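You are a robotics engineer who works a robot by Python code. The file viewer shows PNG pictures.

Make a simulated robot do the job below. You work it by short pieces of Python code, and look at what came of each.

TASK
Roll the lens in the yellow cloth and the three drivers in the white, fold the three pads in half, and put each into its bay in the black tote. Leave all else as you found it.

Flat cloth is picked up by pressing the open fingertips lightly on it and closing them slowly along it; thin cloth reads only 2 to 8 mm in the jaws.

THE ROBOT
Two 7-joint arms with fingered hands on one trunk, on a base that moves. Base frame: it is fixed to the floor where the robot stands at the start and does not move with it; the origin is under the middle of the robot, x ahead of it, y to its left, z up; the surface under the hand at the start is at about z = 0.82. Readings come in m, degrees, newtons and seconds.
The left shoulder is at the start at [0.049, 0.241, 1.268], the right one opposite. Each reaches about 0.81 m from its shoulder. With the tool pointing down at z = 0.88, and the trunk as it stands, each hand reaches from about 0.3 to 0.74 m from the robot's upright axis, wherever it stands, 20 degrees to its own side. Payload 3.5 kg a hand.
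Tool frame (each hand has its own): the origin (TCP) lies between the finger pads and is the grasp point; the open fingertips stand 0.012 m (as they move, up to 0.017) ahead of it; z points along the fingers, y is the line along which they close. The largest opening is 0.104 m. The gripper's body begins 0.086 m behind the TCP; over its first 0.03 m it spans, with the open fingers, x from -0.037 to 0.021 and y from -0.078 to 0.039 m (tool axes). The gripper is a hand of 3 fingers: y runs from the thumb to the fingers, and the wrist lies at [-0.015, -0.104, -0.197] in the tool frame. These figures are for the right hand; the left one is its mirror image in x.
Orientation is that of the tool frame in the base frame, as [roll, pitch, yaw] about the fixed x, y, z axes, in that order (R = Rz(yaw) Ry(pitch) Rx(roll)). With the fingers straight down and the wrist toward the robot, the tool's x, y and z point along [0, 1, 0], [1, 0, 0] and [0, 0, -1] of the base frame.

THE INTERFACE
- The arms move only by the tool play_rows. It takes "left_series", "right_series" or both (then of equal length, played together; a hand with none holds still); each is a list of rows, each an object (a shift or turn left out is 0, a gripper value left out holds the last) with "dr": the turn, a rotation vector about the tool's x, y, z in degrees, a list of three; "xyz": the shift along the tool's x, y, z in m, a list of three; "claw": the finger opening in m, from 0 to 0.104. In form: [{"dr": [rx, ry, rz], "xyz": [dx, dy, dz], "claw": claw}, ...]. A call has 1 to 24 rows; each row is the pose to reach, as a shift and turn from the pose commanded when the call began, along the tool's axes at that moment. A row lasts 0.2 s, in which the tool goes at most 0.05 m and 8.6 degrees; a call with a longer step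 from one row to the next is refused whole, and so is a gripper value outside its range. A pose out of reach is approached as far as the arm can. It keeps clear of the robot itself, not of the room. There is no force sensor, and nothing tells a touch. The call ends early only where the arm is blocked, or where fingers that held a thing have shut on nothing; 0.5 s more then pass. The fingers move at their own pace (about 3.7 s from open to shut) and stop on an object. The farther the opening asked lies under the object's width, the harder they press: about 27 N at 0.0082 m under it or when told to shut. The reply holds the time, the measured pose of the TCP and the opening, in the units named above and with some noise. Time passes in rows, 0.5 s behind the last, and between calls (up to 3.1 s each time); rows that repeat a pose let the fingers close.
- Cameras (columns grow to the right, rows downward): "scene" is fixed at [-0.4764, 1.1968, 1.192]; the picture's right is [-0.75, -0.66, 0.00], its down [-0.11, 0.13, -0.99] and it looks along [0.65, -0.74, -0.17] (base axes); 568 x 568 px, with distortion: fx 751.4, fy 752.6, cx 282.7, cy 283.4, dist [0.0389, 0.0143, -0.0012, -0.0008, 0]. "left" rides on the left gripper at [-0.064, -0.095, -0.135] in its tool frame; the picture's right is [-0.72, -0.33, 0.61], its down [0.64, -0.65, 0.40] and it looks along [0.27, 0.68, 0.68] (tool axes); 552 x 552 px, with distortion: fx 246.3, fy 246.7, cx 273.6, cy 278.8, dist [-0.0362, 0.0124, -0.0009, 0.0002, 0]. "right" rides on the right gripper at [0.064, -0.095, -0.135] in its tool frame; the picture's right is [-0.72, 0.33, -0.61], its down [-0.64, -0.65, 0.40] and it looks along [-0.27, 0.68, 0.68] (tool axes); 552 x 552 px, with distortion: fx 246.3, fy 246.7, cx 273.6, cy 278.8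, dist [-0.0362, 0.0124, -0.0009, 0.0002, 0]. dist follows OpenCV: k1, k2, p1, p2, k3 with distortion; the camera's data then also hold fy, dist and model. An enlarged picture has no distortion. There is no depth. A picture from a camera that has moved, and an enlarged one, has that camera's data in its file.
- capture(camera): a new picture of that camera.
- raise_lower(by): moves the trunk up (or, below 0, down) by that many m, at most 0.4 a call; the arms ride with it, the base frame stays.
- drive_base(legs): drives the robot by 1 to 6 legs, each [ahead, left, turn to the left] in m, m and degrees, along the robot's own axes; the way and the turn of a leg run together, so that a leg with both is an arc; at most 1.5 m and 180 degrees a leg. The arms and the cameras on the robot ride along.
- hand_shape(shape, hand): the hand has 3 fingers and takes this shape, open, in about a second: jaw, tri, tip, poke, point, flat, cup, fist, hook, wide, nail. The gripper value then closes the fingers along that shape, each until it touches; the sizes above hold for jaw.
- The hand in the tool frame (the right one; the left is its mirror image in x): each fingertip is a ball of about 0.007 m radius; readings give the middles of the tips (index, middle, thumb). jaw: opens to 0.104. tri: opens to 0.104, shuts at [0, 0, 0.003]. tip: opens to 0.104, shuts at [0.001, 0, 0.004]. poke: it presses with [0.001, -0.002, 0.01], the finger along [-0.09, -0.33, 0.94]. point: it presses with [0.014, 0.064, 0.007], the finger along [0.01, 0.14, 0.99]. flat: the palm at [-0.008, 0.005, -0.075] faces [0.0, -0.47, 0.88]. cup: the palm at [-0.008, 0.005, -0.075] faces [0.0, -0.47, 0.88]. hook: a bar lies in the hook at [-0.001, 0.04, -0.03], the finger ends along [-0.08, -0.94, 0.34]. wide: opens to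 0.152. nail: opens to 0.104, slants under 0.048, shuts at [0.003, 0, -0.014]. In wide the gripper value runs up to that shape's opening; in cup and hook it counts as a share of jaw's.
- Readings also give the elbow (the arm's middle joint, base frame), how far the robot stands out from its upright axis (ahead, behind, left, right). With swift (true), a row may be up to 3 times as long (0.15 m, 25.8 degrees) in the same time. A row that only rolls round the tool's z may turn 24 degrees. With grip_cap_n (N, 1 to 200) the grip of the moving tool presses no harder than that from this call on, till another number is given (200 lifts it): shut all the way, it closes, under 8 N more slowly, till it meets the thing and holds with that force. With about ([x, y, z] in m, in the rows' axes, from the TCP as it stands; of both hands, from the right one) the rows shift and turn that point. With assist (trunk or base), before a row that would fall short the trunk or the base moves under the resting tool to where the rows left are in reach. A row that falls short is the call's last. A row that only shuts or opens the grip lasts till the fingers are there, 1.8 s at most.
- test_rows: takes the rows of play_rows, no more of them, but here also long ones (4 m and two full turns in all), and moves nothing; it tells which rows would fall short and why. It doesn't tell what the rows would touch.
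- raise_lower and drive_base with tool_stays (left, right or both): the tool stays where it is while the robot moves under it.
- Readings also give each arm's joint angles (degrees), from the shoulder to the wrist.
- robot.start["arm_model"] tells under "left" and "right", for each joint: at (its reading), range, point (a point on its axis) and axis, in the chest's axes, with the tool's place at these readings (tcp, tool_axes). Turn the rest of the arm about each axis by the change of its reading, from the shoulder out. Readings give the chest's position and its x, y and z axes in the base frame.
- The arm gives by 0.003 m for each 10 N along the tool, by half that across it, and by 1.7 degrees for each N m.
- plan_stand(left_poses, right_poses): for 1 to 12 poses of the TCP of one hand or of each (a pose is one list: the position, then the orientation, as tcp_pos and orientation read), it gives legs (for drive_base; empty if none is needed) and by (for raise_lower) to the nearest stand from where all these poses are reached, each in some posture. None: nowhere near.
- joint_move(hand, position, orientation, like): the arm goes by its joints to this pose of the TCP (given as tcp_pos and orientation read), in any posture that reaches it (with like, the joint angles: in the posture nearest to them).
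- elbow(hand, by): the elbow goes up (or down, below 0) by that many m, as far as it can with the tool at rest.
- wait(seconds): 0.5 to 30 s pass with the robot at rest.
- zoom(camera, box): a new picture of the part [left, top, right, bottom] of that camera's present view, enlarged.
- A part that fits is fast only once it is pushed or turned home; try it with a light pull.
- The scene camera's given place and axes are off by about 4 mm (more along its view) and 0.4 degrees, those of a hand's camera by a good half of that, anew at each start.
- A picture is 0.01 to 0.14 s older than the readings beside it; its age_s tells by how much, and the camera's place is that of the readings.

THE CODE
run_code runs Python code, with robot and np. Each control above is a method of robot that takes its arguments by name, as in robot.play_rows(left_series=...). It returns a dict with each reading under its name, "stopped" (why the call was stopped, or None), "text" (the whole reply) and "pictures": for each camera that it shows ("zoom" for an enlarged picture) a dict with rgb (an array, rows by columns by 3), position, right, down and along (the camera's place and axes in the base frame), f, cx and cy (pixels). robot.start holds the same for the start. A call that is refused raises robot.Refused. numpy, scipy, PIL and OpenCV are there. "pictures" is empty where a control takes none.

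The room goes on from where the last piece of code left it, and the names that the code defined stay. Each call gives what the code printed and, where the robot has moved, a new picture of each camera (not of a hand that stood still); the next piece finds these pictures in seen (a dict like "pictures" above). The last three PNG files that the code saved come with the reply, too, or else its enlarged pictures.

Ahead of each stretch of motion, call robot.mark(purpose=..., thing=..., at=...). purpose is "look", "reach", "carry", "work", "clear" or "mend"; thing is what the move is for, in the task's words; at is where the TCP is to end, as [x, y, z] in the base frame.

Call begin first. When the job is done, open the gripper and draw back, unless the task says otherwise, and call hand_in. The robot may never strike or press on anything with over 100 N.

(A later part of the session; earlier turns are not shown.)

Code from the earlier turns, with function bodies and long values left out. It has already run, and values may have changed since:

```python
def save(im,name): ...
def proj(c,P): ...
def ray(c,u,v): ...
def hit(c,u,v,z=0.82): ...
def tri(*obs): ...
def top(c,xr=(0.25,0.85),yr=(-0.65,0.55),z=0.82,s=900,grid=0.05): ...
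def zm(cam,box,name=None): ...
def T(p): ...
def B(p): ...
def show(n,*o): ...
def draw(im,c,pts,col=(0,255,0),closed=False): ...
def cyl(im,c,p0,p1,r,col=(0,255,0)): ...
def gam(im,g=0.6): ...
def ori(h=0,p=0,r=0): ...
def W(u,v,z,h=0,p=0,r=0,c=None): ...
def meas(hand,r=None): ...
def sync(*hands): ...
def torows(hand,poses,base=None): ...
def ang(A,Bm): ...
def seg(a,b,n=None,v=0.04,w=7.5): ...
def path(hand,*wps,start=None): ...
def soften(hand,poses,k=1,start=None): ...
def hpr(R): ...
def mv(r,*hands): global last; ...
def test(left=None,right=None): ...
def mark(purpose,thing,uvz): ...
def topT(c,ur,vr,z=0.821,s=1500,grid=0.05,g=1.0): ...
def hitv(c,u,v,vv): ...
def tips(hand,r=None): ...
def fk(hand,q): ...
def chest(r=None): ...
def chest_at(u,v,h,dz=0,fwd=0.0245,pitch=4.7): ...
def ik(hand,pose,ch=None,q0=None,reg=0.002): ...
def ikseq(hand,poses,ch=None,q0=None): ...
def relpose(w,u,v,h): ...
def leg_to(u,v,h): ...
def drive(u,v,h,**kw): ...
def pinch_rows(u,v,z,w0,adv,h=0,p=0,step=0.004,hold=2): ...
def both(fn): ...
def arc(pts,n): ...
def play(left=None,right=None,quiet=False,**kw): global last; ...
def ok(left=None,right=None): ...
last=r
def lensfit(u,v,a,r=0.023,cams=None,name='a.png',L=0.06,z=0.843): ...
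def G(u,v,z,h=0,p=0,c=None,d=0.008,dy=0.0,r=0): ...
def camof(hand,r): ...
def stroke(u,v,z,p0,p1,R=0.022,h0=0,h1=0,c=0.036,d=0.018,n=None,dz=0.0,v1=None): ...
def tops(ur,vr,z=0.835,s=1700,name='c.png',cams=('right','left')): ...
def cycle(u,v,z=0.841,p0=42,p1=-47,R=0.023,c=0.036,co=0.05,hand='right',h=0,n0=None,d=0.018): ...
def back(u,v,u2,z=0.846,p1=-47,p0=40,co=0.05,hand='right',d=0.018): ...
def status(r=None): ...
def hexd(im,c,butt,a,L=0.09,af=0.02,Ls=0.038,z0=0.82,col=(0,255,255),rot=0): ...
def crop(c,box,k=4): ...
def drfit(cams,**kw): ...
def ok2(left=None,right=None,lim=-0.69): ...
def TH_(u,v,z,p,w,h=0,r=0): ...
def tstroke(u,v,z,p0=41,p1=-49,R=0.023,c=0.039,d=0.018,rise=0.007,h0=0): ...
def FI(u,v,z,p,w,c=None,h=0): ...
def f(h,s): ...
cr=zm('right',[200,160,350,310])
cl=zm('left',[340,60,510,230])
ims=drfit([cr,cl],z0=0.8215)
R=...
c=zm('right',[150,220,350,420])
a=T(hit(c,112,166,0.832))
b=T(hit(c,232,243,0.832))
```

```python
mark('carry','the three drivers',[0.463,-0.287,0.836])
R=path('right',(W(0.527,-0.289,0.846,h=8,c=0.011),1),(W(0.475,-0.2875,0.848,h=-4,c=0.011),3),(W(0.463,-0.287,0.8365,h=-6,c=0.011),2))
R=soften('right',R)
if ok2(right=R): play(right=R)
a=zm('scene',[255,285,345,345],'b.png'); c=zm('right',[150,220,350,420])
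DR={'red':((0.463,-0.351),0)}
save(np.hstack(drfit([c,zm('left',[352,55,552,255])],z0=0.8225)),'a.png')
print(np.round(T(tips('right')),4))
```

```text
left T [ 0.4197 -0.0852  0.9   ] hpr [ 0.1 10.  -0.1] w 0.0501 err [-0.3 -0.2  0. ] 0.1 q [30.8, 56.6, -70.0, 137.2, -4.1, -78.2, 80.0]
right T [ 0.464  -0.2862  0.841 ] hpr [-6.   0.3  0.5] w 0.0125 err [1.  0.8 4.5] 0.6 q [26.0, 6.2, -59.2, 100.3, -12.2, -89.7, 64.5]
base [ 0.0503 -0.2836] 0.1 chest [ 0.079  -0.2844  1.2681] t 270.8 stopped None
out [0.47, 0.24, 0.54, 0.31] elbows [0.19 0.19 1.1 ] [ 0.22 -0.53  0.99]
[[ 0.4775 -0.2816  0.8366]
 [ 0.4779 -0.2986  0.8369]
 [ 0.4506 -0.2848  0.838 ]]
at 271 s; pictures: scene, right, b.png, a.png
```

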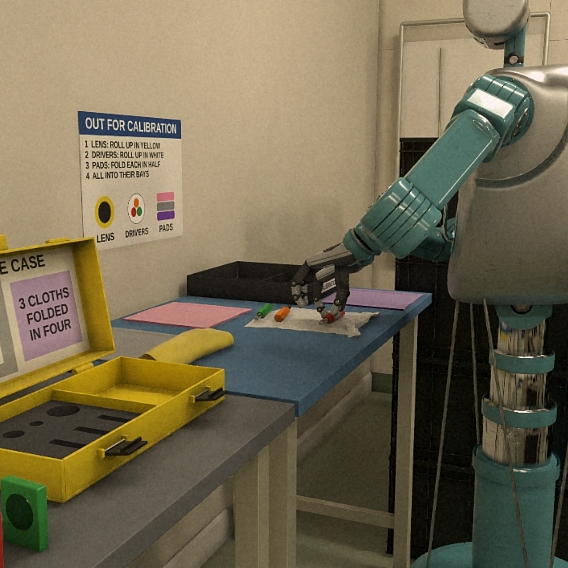

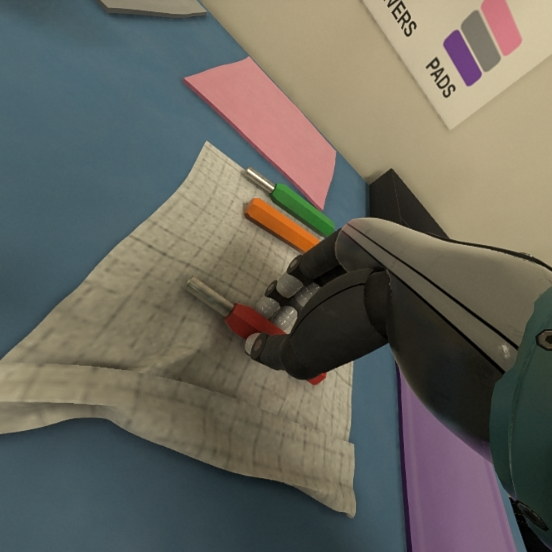

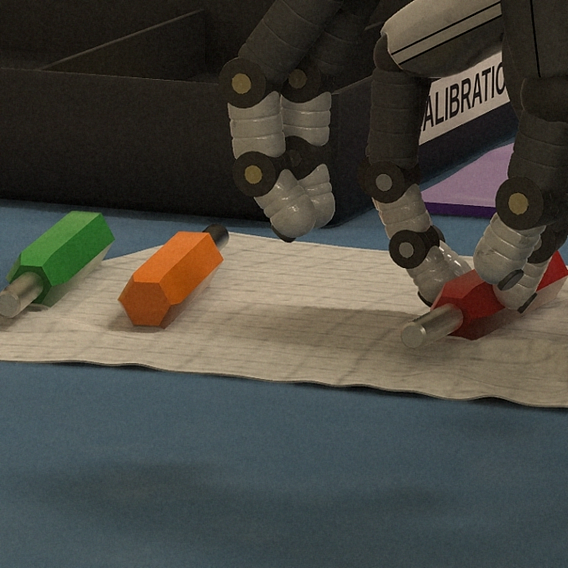

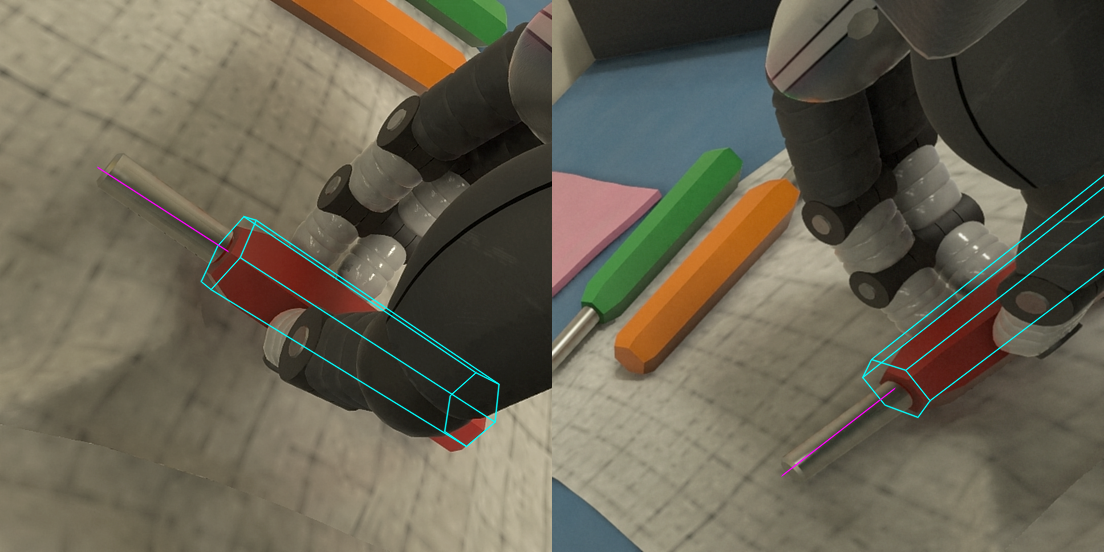

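```python
mark('reach','the three drivers',[0.5755,-0.293,0.8325])
R=path('right',(W(0.4635,-0.287,0.8415,h=-6,c=0.024),1),(W(0.4635,-0.287,0.846,h=-6,c=0.032),1),(W(0.472,-0.288,0.864,h=-5,c=0.038),1),(W(0.565,-0.293,0.864,h=3,c=0.038),3),(W(0.5745,-0.293,0.850,h=4,c=0.038),1),(W(0.5745,-0.293,0.8335,h=4,c=0.034),2),
       (W(0.575,-0.293,0.8322,h=4,c=0.026),1),(W(0.575,-0.293,0.8322,h=4,c=0.012),1),(W(0.575,-0.293,0.8322,h=4,c=0.012),1))
if ok2(right=R): play(right=R,grip_cap_n=10)
a=zm('scene',[255,285,345,345],'b.png'); c=zm('right',[150,220,350,420])
DR={'red':((0.463,-0.351),0),'orange':((0.571,-0.235),176)}
save(np.hstack(drfit([c,zm('left',[352,55,552,255])],z0=0.8215)),'a.png')
print(np.round(T(tips('right')),4))
```

```text
left T [ 0.4198 -0.0851  0.9002] hpr [ 0.1 10.  -0.1] w 0.0501 err [-0.2 -0.1  0.2] 0.1 q [30.9, 56.6, -70.0, 137.3, -4.0, -78.3, 80.0]
right T [ 0.5752 -0.2929  0.8328] hpr [ 4.  -0.1 -0.2] w 0.023 err [0.2 0.1 0.6] 0.2 q [39.7, 4.2, -54.4, 77.4, 2.3, -71.1, 50.6]
base [ 0.0503 -0.2836] 0.1 chest [ 0.0793 -0.2844  1.2677] t 274.6 stopped None
out [0.58, 0.24, 0.54, 0.31] elbows [0.19 0.19 1.1 ] [ 0.29 -0.52  1.03]
[[ 0.5914 -0.2859  0.8282]
 [ 0.5945 -0.302   0.8291]
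 [ 0.5593 -0.294   0.8308]]
at 275 s; pictures: scene, right, b.png, a.png
```

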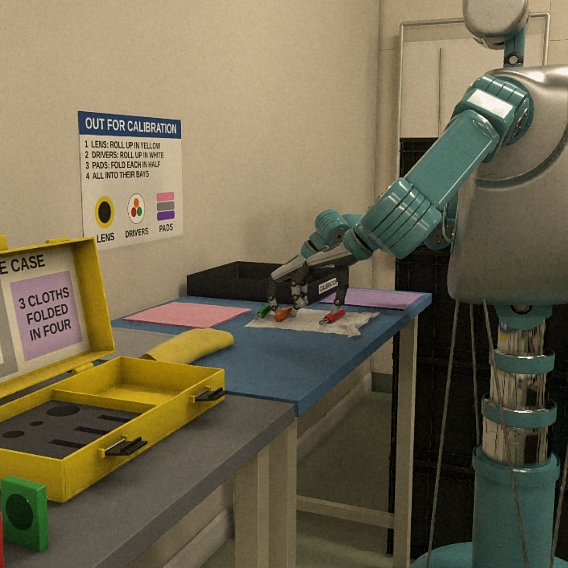

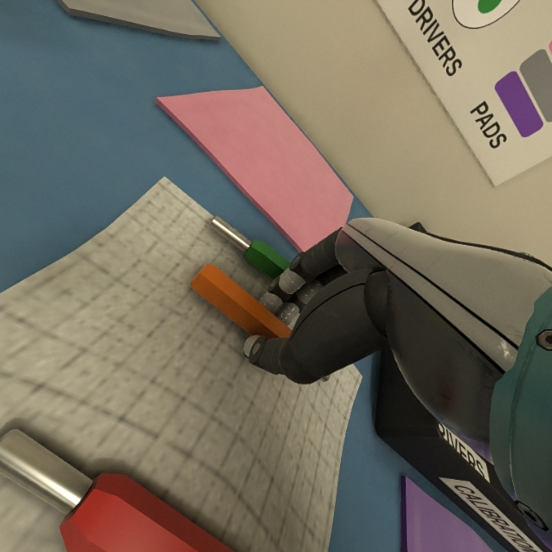

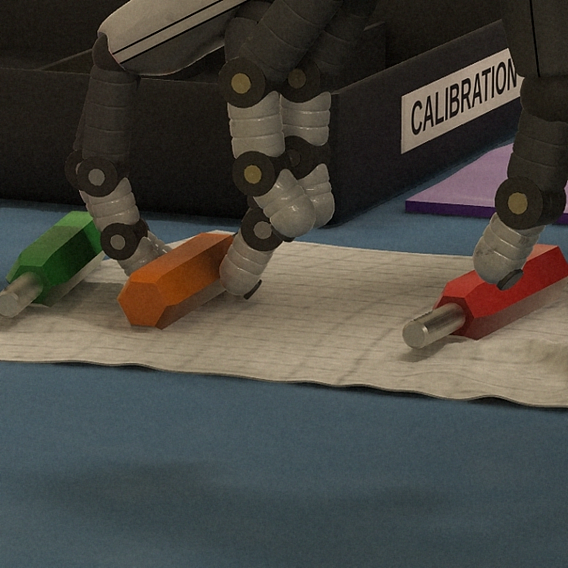

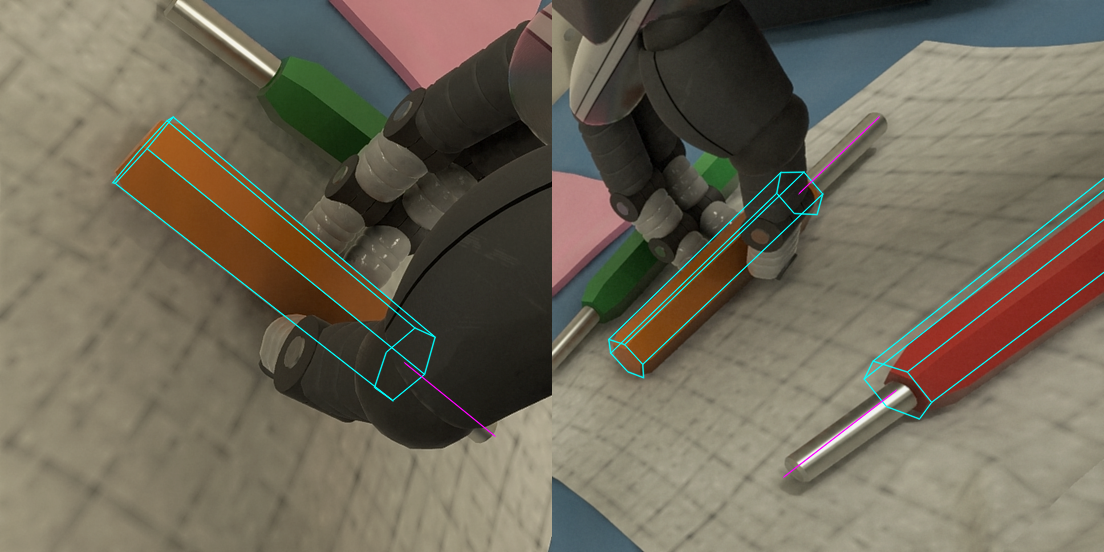

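```python
cl=robot.capture(camera='left')['pictures']['left']; cr=robot.capture(camera='right')['pictures']['right']
DR={'red':((0.459,-0.352),1.5)}
save(np.hstack(drfit([zm('right',[0,352,250,552]),zm('left',[400,60,552,230])],z0=0.8215)),'a.png')
tops((0.36,0.66),(-0.42,-0.14),z=0.8315,s=2000,name='c.png',cams=('left','right'))
```

```text
at 275 s; pictures: a.png, c.png
```

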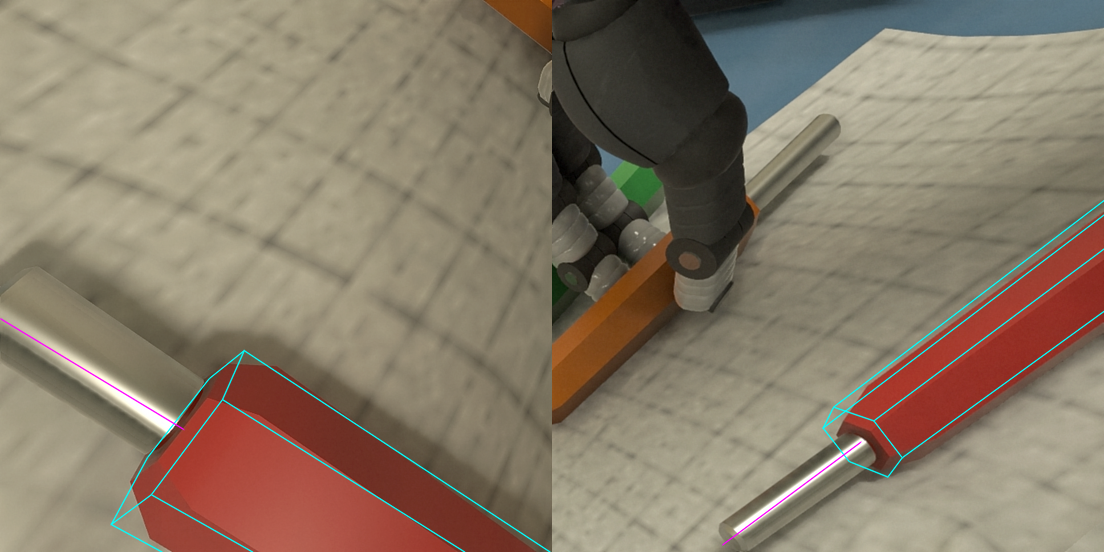

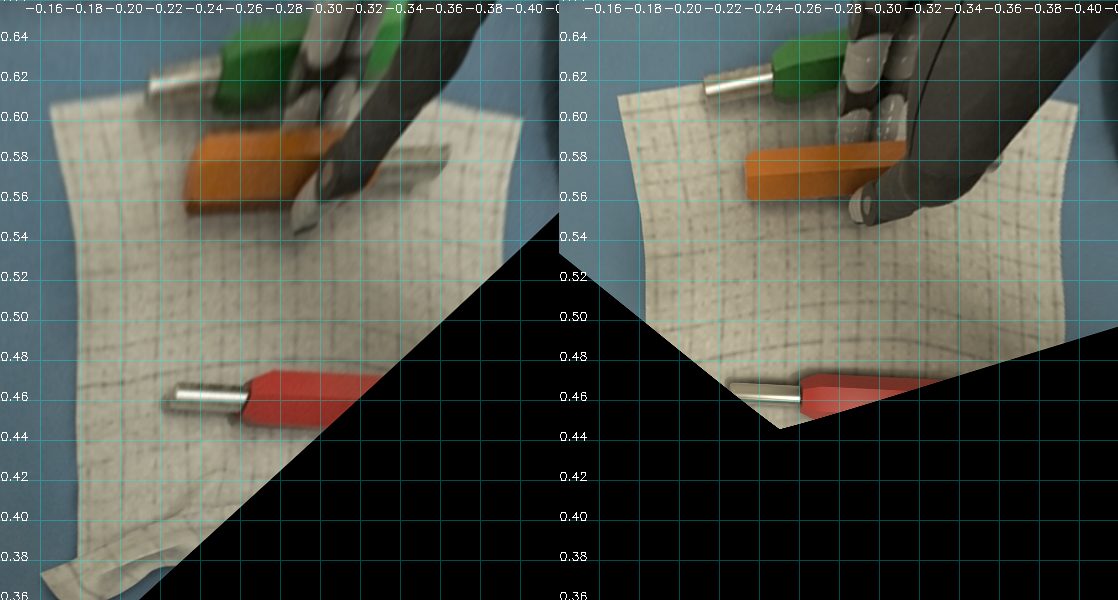

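```python
mark('carry','the three drivers',[0.492,-0.289,0.838])
R=path('right',(G(0.573,-0.293,0.843,h=3.5,p=-2,c=0.012,d=0.002),1),(G(0.505,-0.290,0.850,h=-2,p=-23,c=0.012,d=0.002),4),(G(0.4925,-0.289,0.840,h=-2.5,p=-25,c=0.012,d=0.002),2))
R=soften('right',R)
if ok2(right=R): play(right=R)
a=zm('scene',[275,290,345,345],'b.png'); c=zm('right',[150,220,350,420])
DR={'red':((0.458,-0.352),2.5),'orange':((0.495,-0.231),182.5)}
save(np.hstack(drfit([c,zm('left',[380,55,552,255])],z0=0.8215)),'a.png')
print(np.round(T(tips('right')),4))
```

```text
left T [ 0.4199 -0.0852  0.9001] hpr [ 0.  10.  -0.1] w 0.0501 err [-0.1 -0.2  0.1] 0.1 q [30.9, 56.6, -70.0, 137.3, -4.0, -78.3, 80.0]
right T [ 0.4939 -0.289   0.842 ] hpr [ -2.6 -25.1   0.2] w 0.0225 err [0.5 0.1 0.2] 0.2 q [39.5, -0.2, -47.6, 78.7, 16.3, -94.8, 49.2]
base [ 0.0503 -0.2836] 0.1 chest [ 0.0794 -0.2844  1.2677] t 276.4 stopped None
out [0.52, 0.24, 0.54, 0.3] elbows [0.19 0.19 1.1 ] [ 0.29 -0.5   1.03]
[[ 0.5072 -0.2836  0.8308]
 [ 0.5074 -0.3005  0.8314]
 [ 0.4775 -0.2877  0.8477]]
at 276 s; pictures: scene, right, b.png, a.png
```

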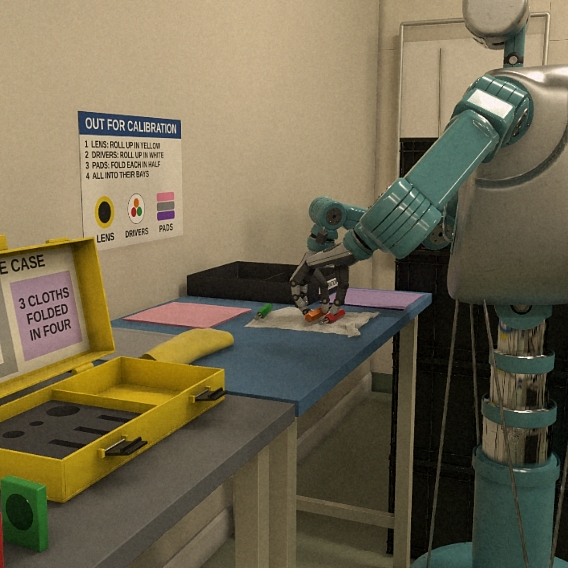

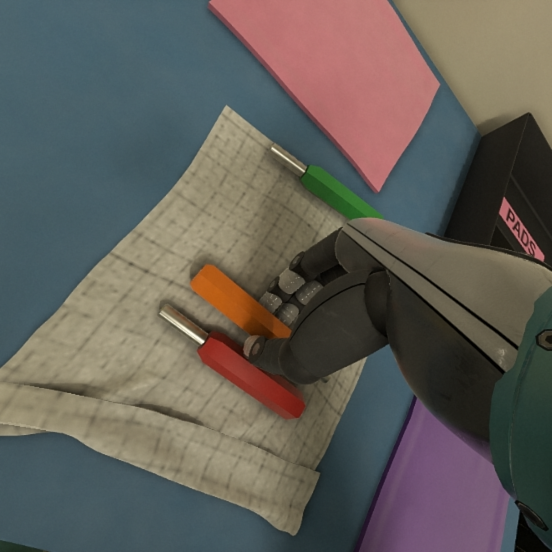

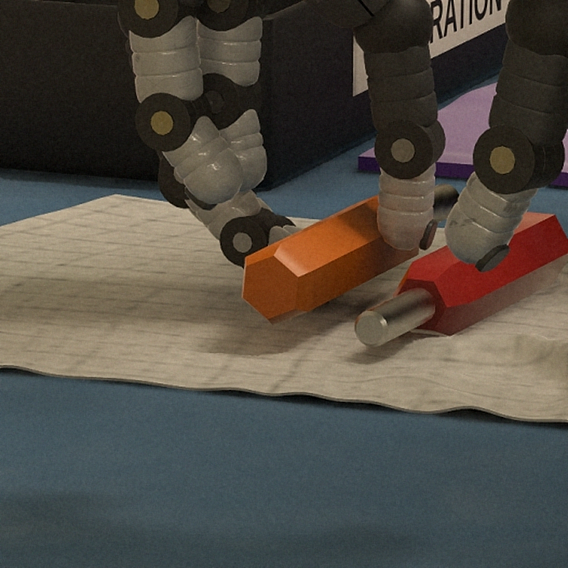

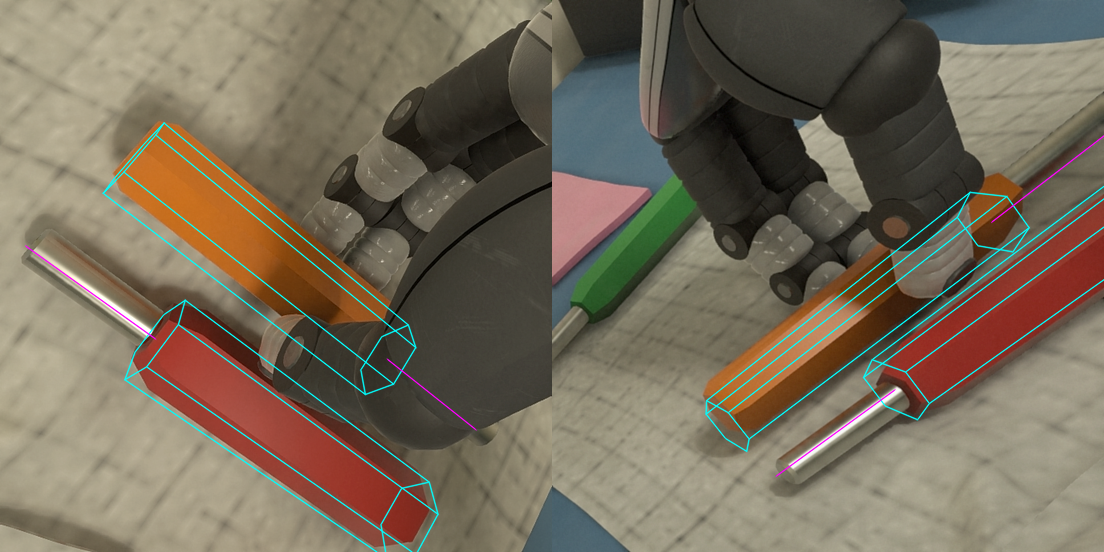

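```python
mark('carry','the three drivers',[0.489,-0.289,0.841])
R=path('right',(G(0.488,-0.289,0.8392,h=-2.5,p=-27,c=0.016,d=0.002),1),(FI(0.5040,-0.2897,0.8305,-30,0.028,0.028,h=-2.5),1),(FI(0.5045,-0.2897,0.8305,-30,0.030,0.030,h=-2.5),1))
if ok2(right=R): play(right=R,quiet=True)
mark('reach','the three drivers',[0.622,-0.281,0.862])
R=path('right',(FI(0.517,-0.2897,0.848,-26,0.034,0.034,h=-2),1),(W(0.53,-0.288,0.872,h=0,p=-18,c=0.038),1),(W(0.618,-0.282,0.860,h=7,p=-1,c=0.040),3))
R=soften('right',R)
if ok2(right=R): play(right=R)
a=zm('scene',[255,285,345,345],'b.png')
tops((0.40,0.68),(-0.42,-0.14),z=0.8315,s=2000,name='c.png',cams=('left','right'))
```

```text
left T [ 0.4199 -0.0852  0.9   ] hpr [ 0.1 10.  -0.1] w 0.0501 err [-0.1 -0.2  0. ] 0.1 q [30.8, 56.6, -70.0, 137.2, -4.1, -78.2, 80.0]
right T [ 0.6183 -0.2818  0.8602] hpr [ 7.3 -1.1  0. ] w 0.0402 err [0.3 0.2 0.2] 0.3 q [47.3, -0.1, -51.6, 66.8, 8.6, -68.0, 42.6]
base [ 0.0503 -0.2836] 0.1 chest [ 0.0794 -0.2845  1.2681] t 279.2 stopped None
out [0.64, 0.24, 0.54, 0.3] elbows [0.19 0.19 1.1 ] [ 0.32 -0.5   1.06]
at 279 s; pictures: scene, right, b.png, c.png
```

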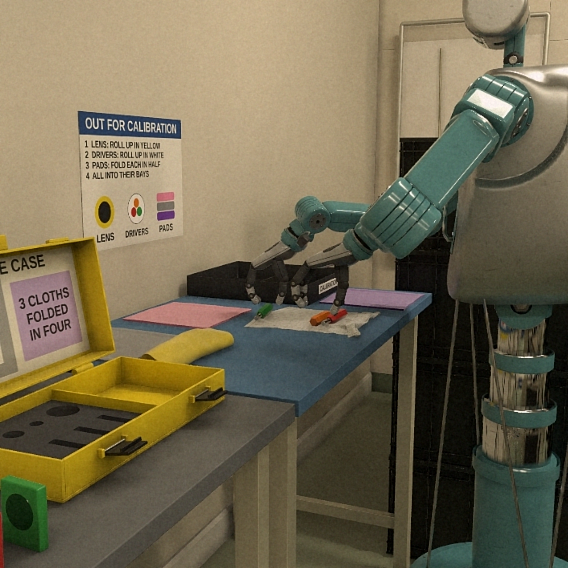

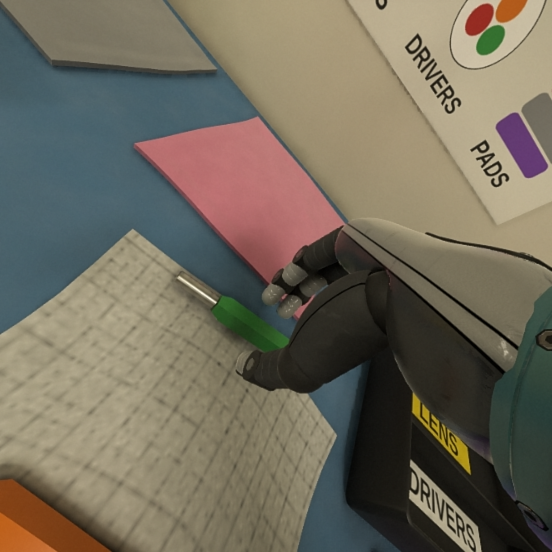

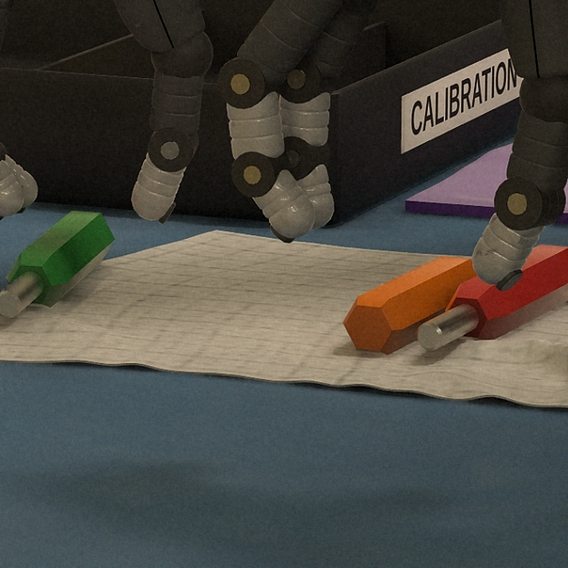

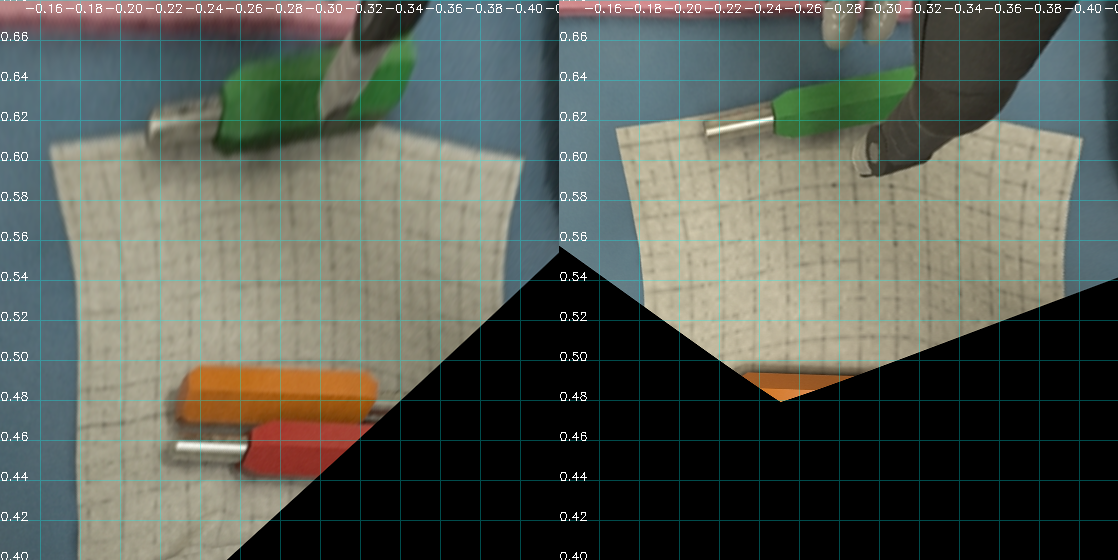

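```python
mark('reach','the three drivers',[0.6275,-0.283,0.832])
R=path('right',(W(0.6265,-0.283,0.845,h=9.5,c=0.038),1),(W(0.627,-0.283,0.8335,h=10,c=0.032),1),(W(0.627,-0.283,0.8318,h=10,c=0.026),1),(W(0.627,-0.283,0.8318,h=10,c=0.012),1),(W(0.627,-0.283,0.8318,h=10,c=0.012),1))
if ok2(right=R): play(right=R,grip_cap_n=10)
if last['right_opening']>0.017 if 'right_opening' in last else True:
    mark('carry','the three drivers',[0.469,-0.289,0.856])
    R=path('right',(W(0.624,-0.283,0.846,h=9.5,c=0.012),1),(W(0.59,-0.2845,0.864,h=7,c=0.012),1),(W(0.480,-0.289,0.868,h=-1,c=0.012),3),(W(0.469,-0.289,0.857,h=-2,c=0.012),2))
    R=soften('right',R)
    if ok2(right=R): play(right=R)
a=zm('scene',[285,295,345,340],'b.png'); c=zm('right',[150,220,350,420])
DR={'red':((0.453,-0.352),2.5),'orange':((0.4835,-0.231),182.5)}
save(np.hstack(drfit([c,zm('left',[380,55,552,255])],z0=0.8215)),'a.png')
print(np.round(T(tips('right')),4))
```

```text
left T [ 0.4198 -0.0852  0.9002] hpr [ 0.1 10.  -0.1] w 0.0501 err [-0.2 -0.2  0.2] 0.1 q [30.8, 56.6, -70.0, 137.2, -4.1, -78.2, 80.0]
right T [ 0.6267 -0.283   0.8316] hpr [ 9.9 -0.1 -0.3] w 0.0189 err [-0.3 -0.  -0.2] 0.3 q [47.1, -1.0, -52.3, 59.6, 8.7, -59.8, 40.2]
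base [ 0.0503 -0.2836] 0.1 chest [ 0.0792 -0.2845  1.2681] t 281.4 stopped None
out [0.64, 0.24, 0.54, 0.3] elbows [0.19 0.19 1.1 ] [ 0.32 -0.5   1.06]
left T [ 0.4198 -0.0852  0.9002] hpr [ 0.1 10.  -0.1] w 0.0501 err [-0.2 -0.2  0.2] 0.1 q [30.9, 56.6, -70.0, 137.3, -4.0, -78.3, 80.0]
right T [ 0.4687 -0.2892  0.8567] hpr [-1.8 -0.1 -0.1] w 0.0183 err [-0.3 -0.2 -0.3] 0.2 q [27.6, 7.3, -58.1, 103.0, -8.8, -90.4, 59.6]
base [ 0.0503 -0.2836] 0.1 chest [ 0.0793 -0.2845  1.2678] t 283.2 stopped None
out [0.47, 0.24, 0.54, 0.32] elbows [0.19 0.19 1.1 ] [ 0.23 -0.54  0.99]
[[ 0.4832 -0.2837  0.8531]
 [ 0.4838 -0.3006  0.8527]
 [ 0.4513 -0.2889  0.854 ]]
at 283 s; pictures: scene, right, b.png, a.png
```

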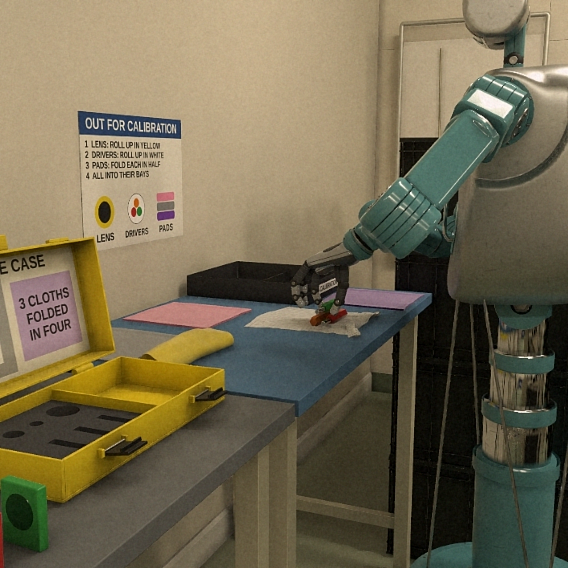

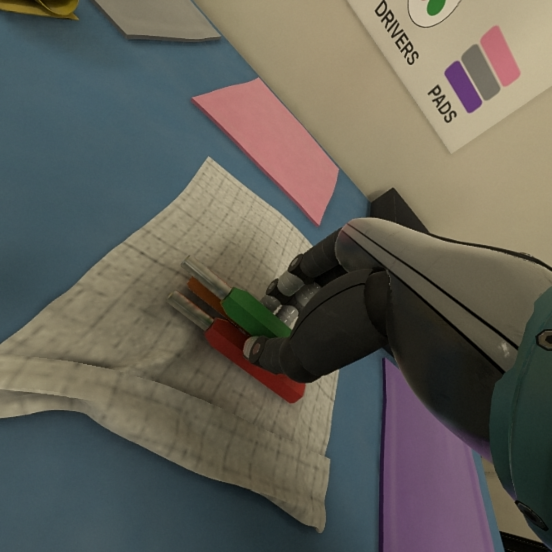

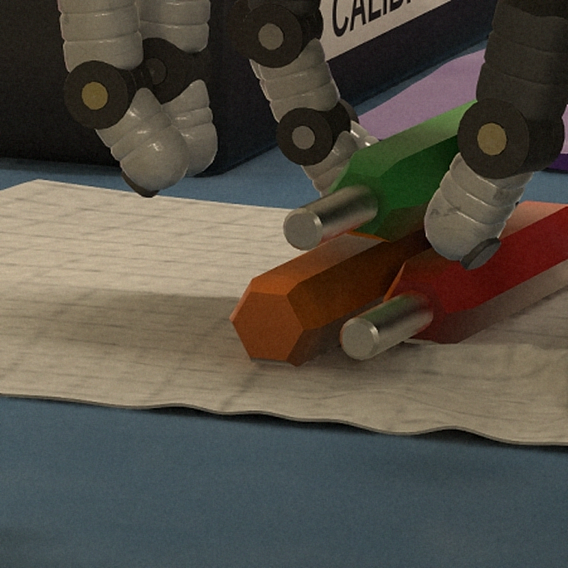

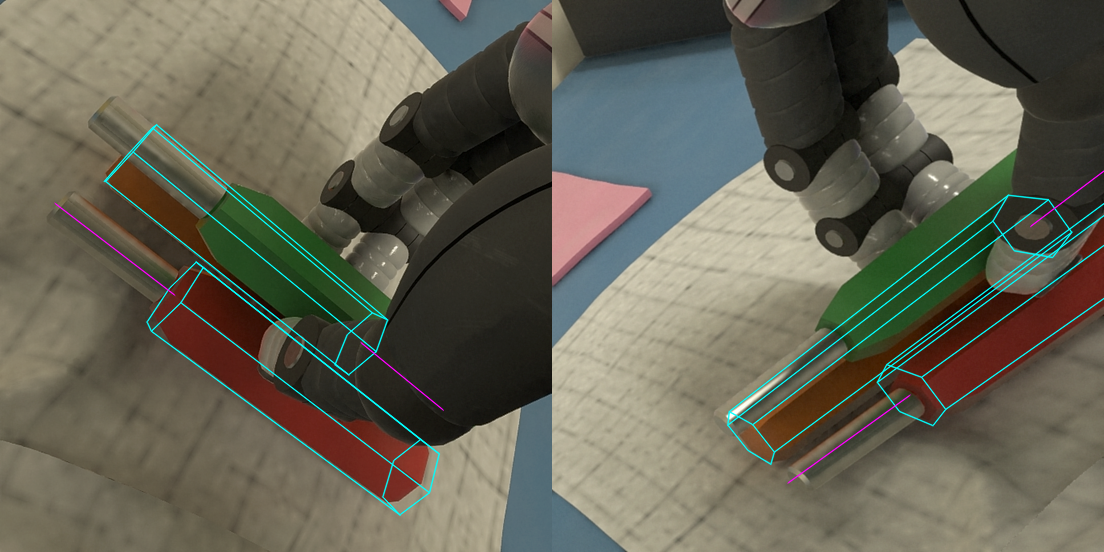

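```python
mark('carry','the three drivers',[0.4695,-0.289,0.8525])
R=path('right',(W(0.4697,-0.289,0.8525,h=-2.3,c=0.012),1),(W(0.4697,-0.289,0.8525,h=-2.3,c=0.026),1),(W(0.4697,-0.289,0.855,h=-2.3,c=0.036),1))
if ok2(right=R): play(right=R,quiet=True)
mark('reach','white cloth',[0.415,-0.375,0.865])
R=path('right',(W(0.4697,-0.289,0.882,h=-2,c=0.044),1),(W(0.445,-0.34,0.888,h=-1,p=3,c=0.046),2),(W(0.412,-0.376,0.868,p=6,c=0.046),2))
L=path('left',(W(0.42,-0.10,0.898,p=10,c=0.046),1),(W(0.415,-0.16,0.886,p=8,c=0.046),2),(W(0.405,-0.20,0.868,p=6,c=0.046),2))
R=soften('right',R);L=soften('left',L)
if ok2(left=L,right=R): play(left=L,right=R)
a=zm('scene',[290,290,380,350],'b.png')
tops((0.32,0.56),(-0.44,-0.13),z=0.826,s=2000,name='c.png',cams=('left','right'))
```

```text
left T [ 0.4049 -0.2006  0.8678] hpr [0.1 5.9 0.2] w 0.0449 err [-0.1 -0.6 -0.2] 0.2 q [32.0, 31.0, -76.3, 126.2, -8.4, -92.8, 77.7]
right T [ 0.4121 -0.3766  0.868 ] hpr [-0.   6.1  0.2] w 0.0454 err [ 0.1 -0.6  0. ] 0.2 q [16.7, 27.2, -58.8, 126.3, -13.9, -87.9, 62.4]
base [ 0.0503 -0.2837] 0.1 chest [ 0.0792 -0.2844  1.2683] t 286.3 stopped None
out [0.42, 0.24, 0.44, 0.43] elbows [0.23 0.09 1.03] [ 0.17 -0.64  1.  ]
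at 286 s; pictures: scene, right, left, b.png, c.png
```

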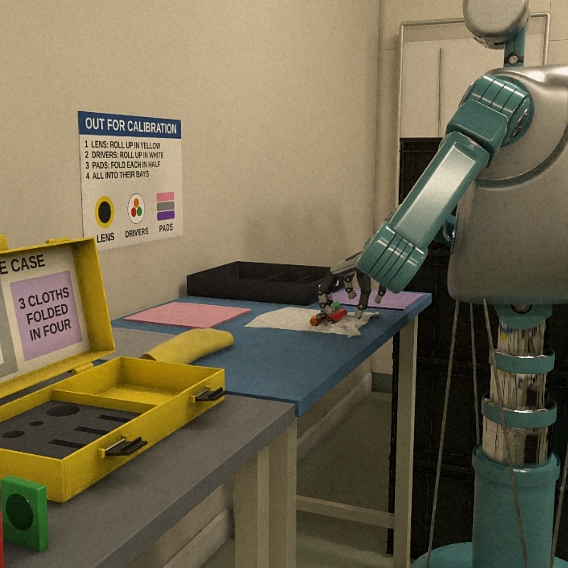

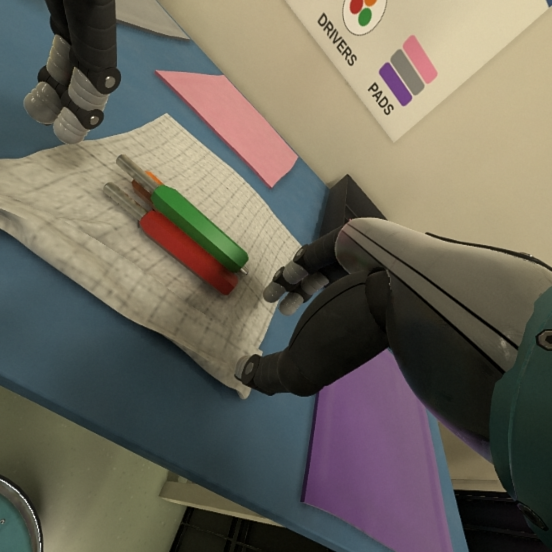

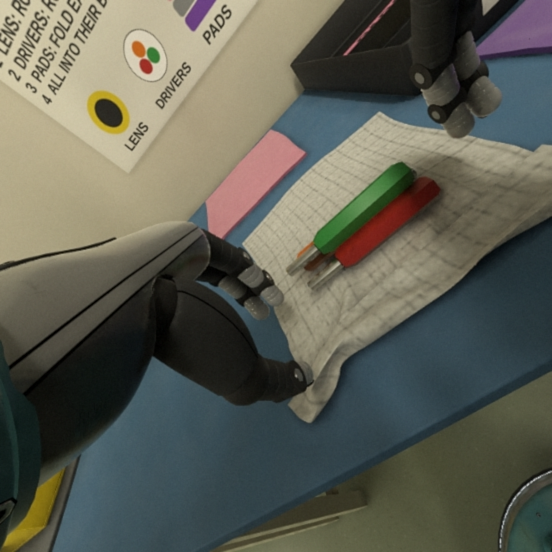

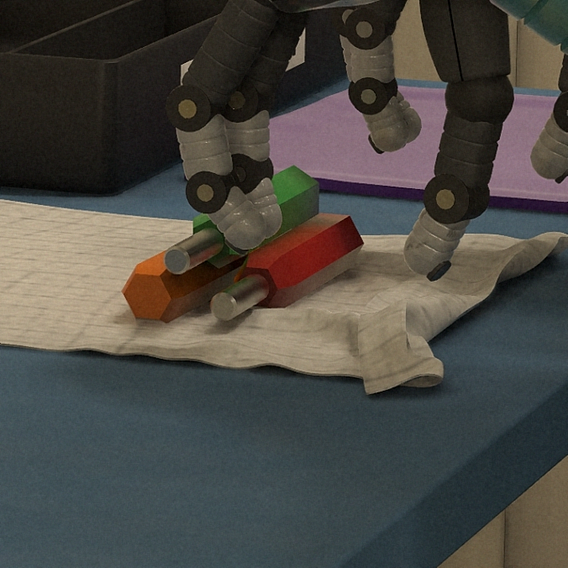

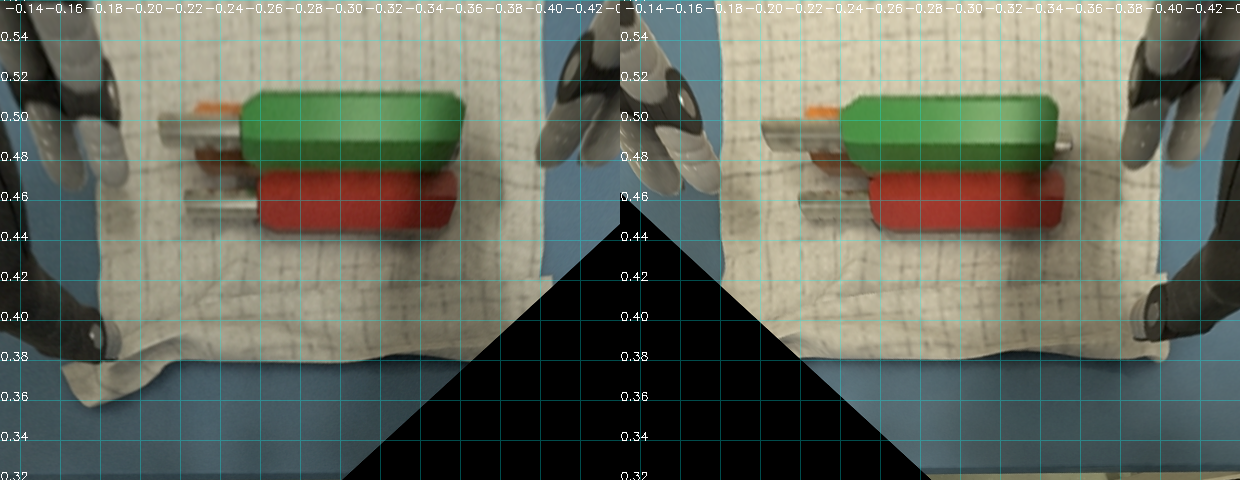

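```python
b=zm('left',[250,270,410,430])['rgb']
c=zm('right',[120,260,280,420])['rgb']
d=zm('left',[440,110,552,250])['rgb']
e=zm('right',[0,130,130,260])['rgb']
save(gam(np.vstack([np.hstack([b,c]),np.hstack([e,d])]),0.9),'a.png')
zm('scene',[335,305,380,340],'b.png')
```

```text
at 286 s; pictures: a.png, b.png
```

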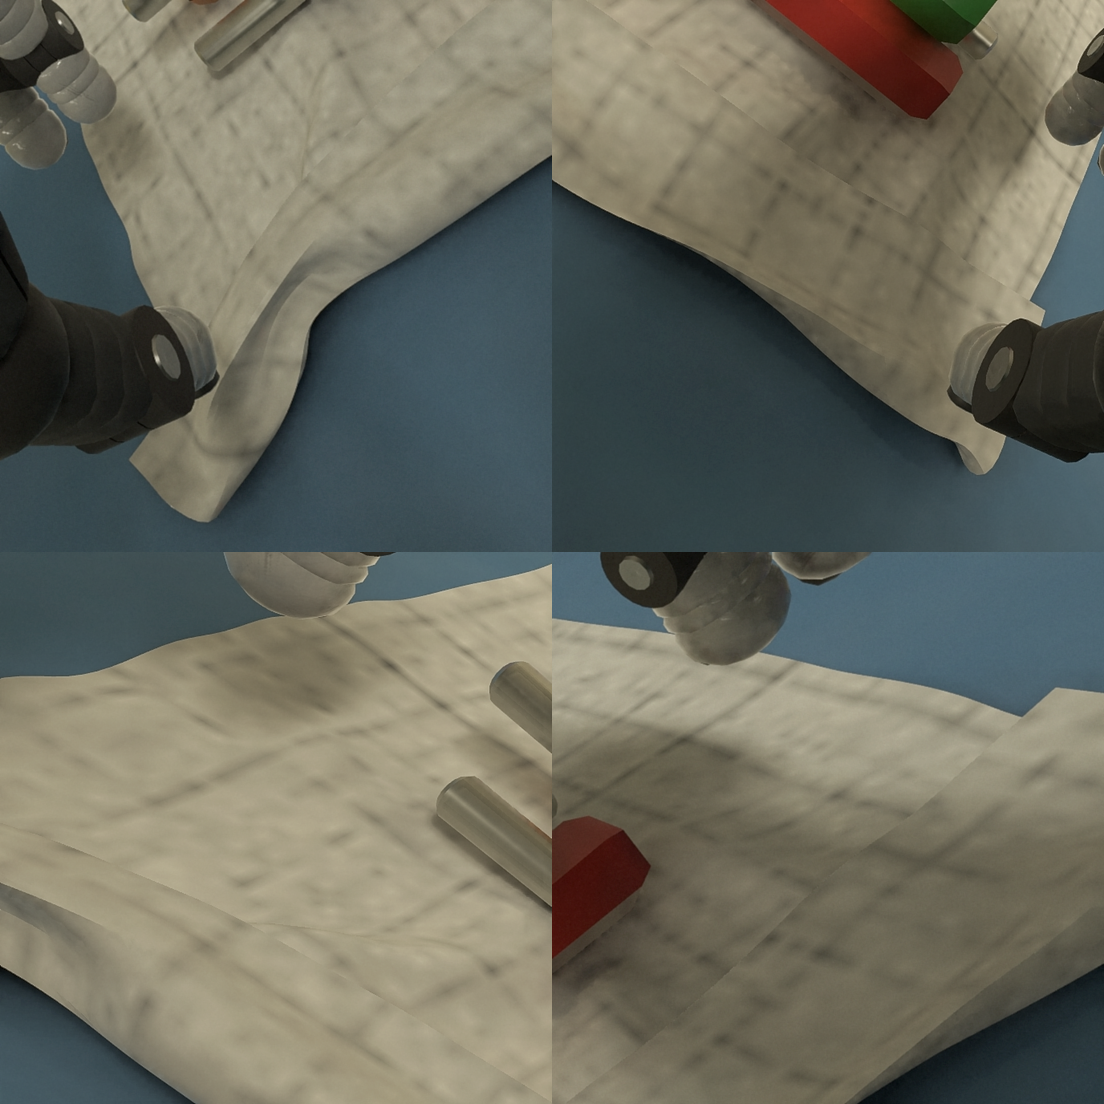

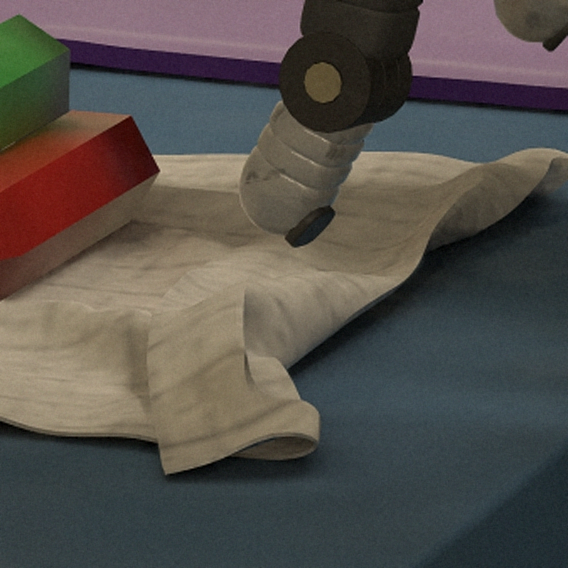

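```python
mark('reach','white cloth',[0.387,-0.378,0.833])
VL,VR=-0.200,-0.379
L=path('left',(TH_(0.383,VL,0.843,12,0.034),1),(TH_(0.382,VL,0.8285,14,0.030),2),(TH_(0.370,VL,0.828,12,0.032),2),(TH_(0.359,VL,0.828,4,0.036),2))
R=path('right',(TH_(0.400,VR,0.843,12,0.034),1),(TH_(0.400,VR,0.8285,14,0.030),2),(TH_(0.380,VR,0.828,12,0.032),2),(TH_(0.362,VR,0.828,4,0.036),2))
if ok2(left=L,right=R): play(left=L,right=R,grip_cap_n=20)
b=zm('left',[220,250,400,430])['rgb']
c=zm('right',[150,250,330,430])['rgb']
save(gam(np.hstack([b,c]),0.8),'a.png')
zm('scene',[330,300,390,345],'b.png')
print(np.round(T(tips('left')),4),np.round(T(tips('right')),4))
```

```text
left T [ 0.3852 -0.2004  0.8344] hpr [ 0.2  4.1 -0.1] w 0.0361 err [ 1.  -0.4  1.1] 0.2 q [28.9, 31.5, -78.8, 123.2, -11.0, -89.3, 80.5]
right T [ 0.3879 -0.3789  0.8339] hpr [0.  4.1 0.2] w 0.0367 err [0.7 0.1 0.6] 0.2 q [12.9, 28.7, -60.9, 124.0, -16.3, -84.1, 65.5]
base [ 0.0504 -0.2837] 0.1 chest [ 0.0794 -0.2845  1.2677] t 288.1 stopped None
out [0.4, 0.24, 0.44, 0.43] elbows [0.22 0.09 1.02] [ 0.15 -0.65  0.99]
[[ 0.4107 -0.2071  0.8315]
 [ 0.4104 -0.1888  0.8327]
 [ 0.3609 -0.201   0.8291]] [[ 0.4133 -0.3726  0.8315]
 [ 0.4129 -0.3896  0.8319]
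 [ 0.3612 -0.379   0.8289]]
at 288 s; pictures: scene, right, left, a.png, b.png
```

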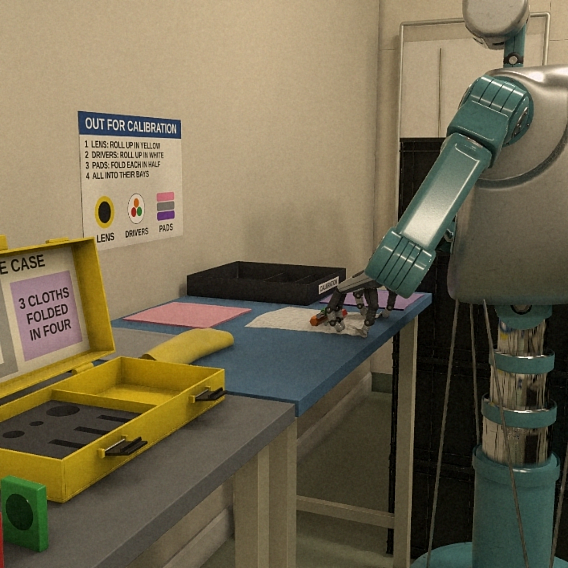

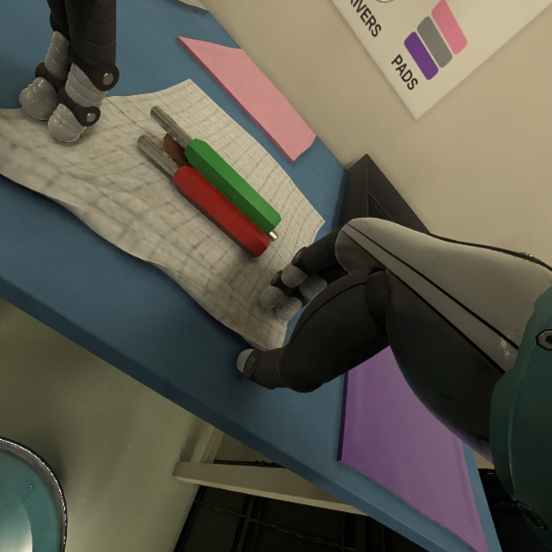

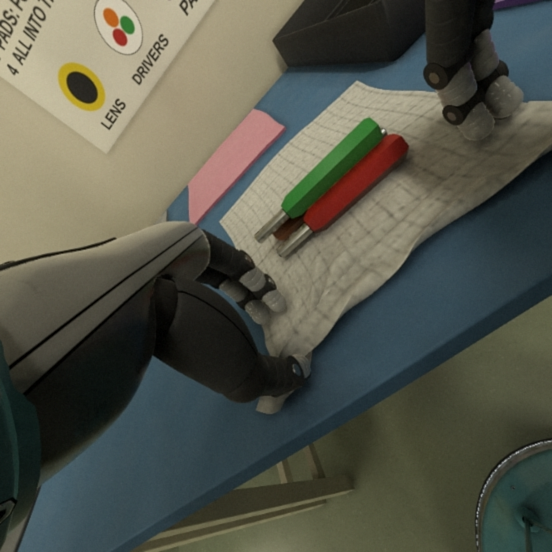

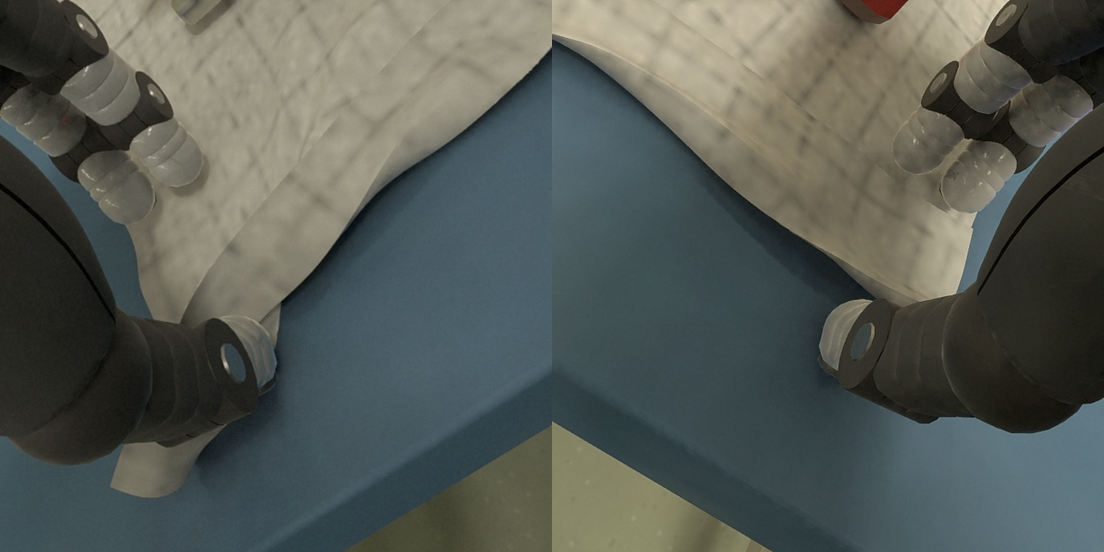

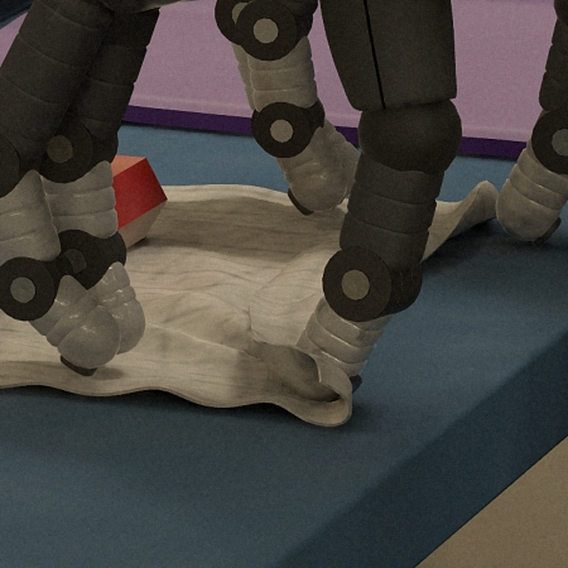

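```python
mark('reach','white cloth',[0.372,-0.379,0.832])
ws=[0.036,0.031,0.026,0.021,0.016,0.011,0.006,0.0,0.0,0.0]
L=[TH_(0.360,VL,0.8282,2.5,w) for w in ws]
R=[TH_(0.362+0.006*min(1,i/6),VR,0.8284,-0.5,w) for i,w in enumerate(ws)]
if ok2(left=L,right=R): play(left=L,right=R)
b=zm('left',[220,250,400,430])['rgb']
c=zm('right',[150,250,330,430])['rgb']
save(gam(np.hstack([b,c]),0.8),'a.png')
zm('scene',[330,300,390,345],'b.png')
print(np.round(T(tips('left')),4),np.round(T(tips('right')),4))
```

```text
left T [ 0.3677 -0.2002  0.832 ] hpr [ 0.2  2.6 -0.3] w 0.006 err [ 0.4 -0.2 -0. ] 0.4 q [27.2, 31.8, -79.1, 124.9, -11.2, -90.6, 80.7]
right T [ 0.3765 -0.3798  0.8331] hpr [ 0.  -0.5  0.1] w 0.0 err [ 0.9 -0.8  1.3] 0.1 q [13.0, 28.2, -59.5, 124.9, -11.3, -87.2, 63.5]
base [ 0.0503 -0.2836] 0.1 chest [ 0.0794 -0.2845  1.2677] t 290.9 stopped None
out [0.37, 0.24, 0.44, 0.43] elbows [0.21 0.09 1.02] [ 0.15 -0.65  0.99]
[[ 0.3758 -0.2064  0.8294]
 [ 0.3753 -0.1892  0.8306]
 [ 0.3649 -0.2001  0.8319]] [[ 0.3802 -0.3741  0.8282]
 [ 0.3802 -0.3912  0.8283]
 [ 0.3675 -0.3798  0.8289]]
at 291 s; pictures: scene, right, left, a.png, b.png
```

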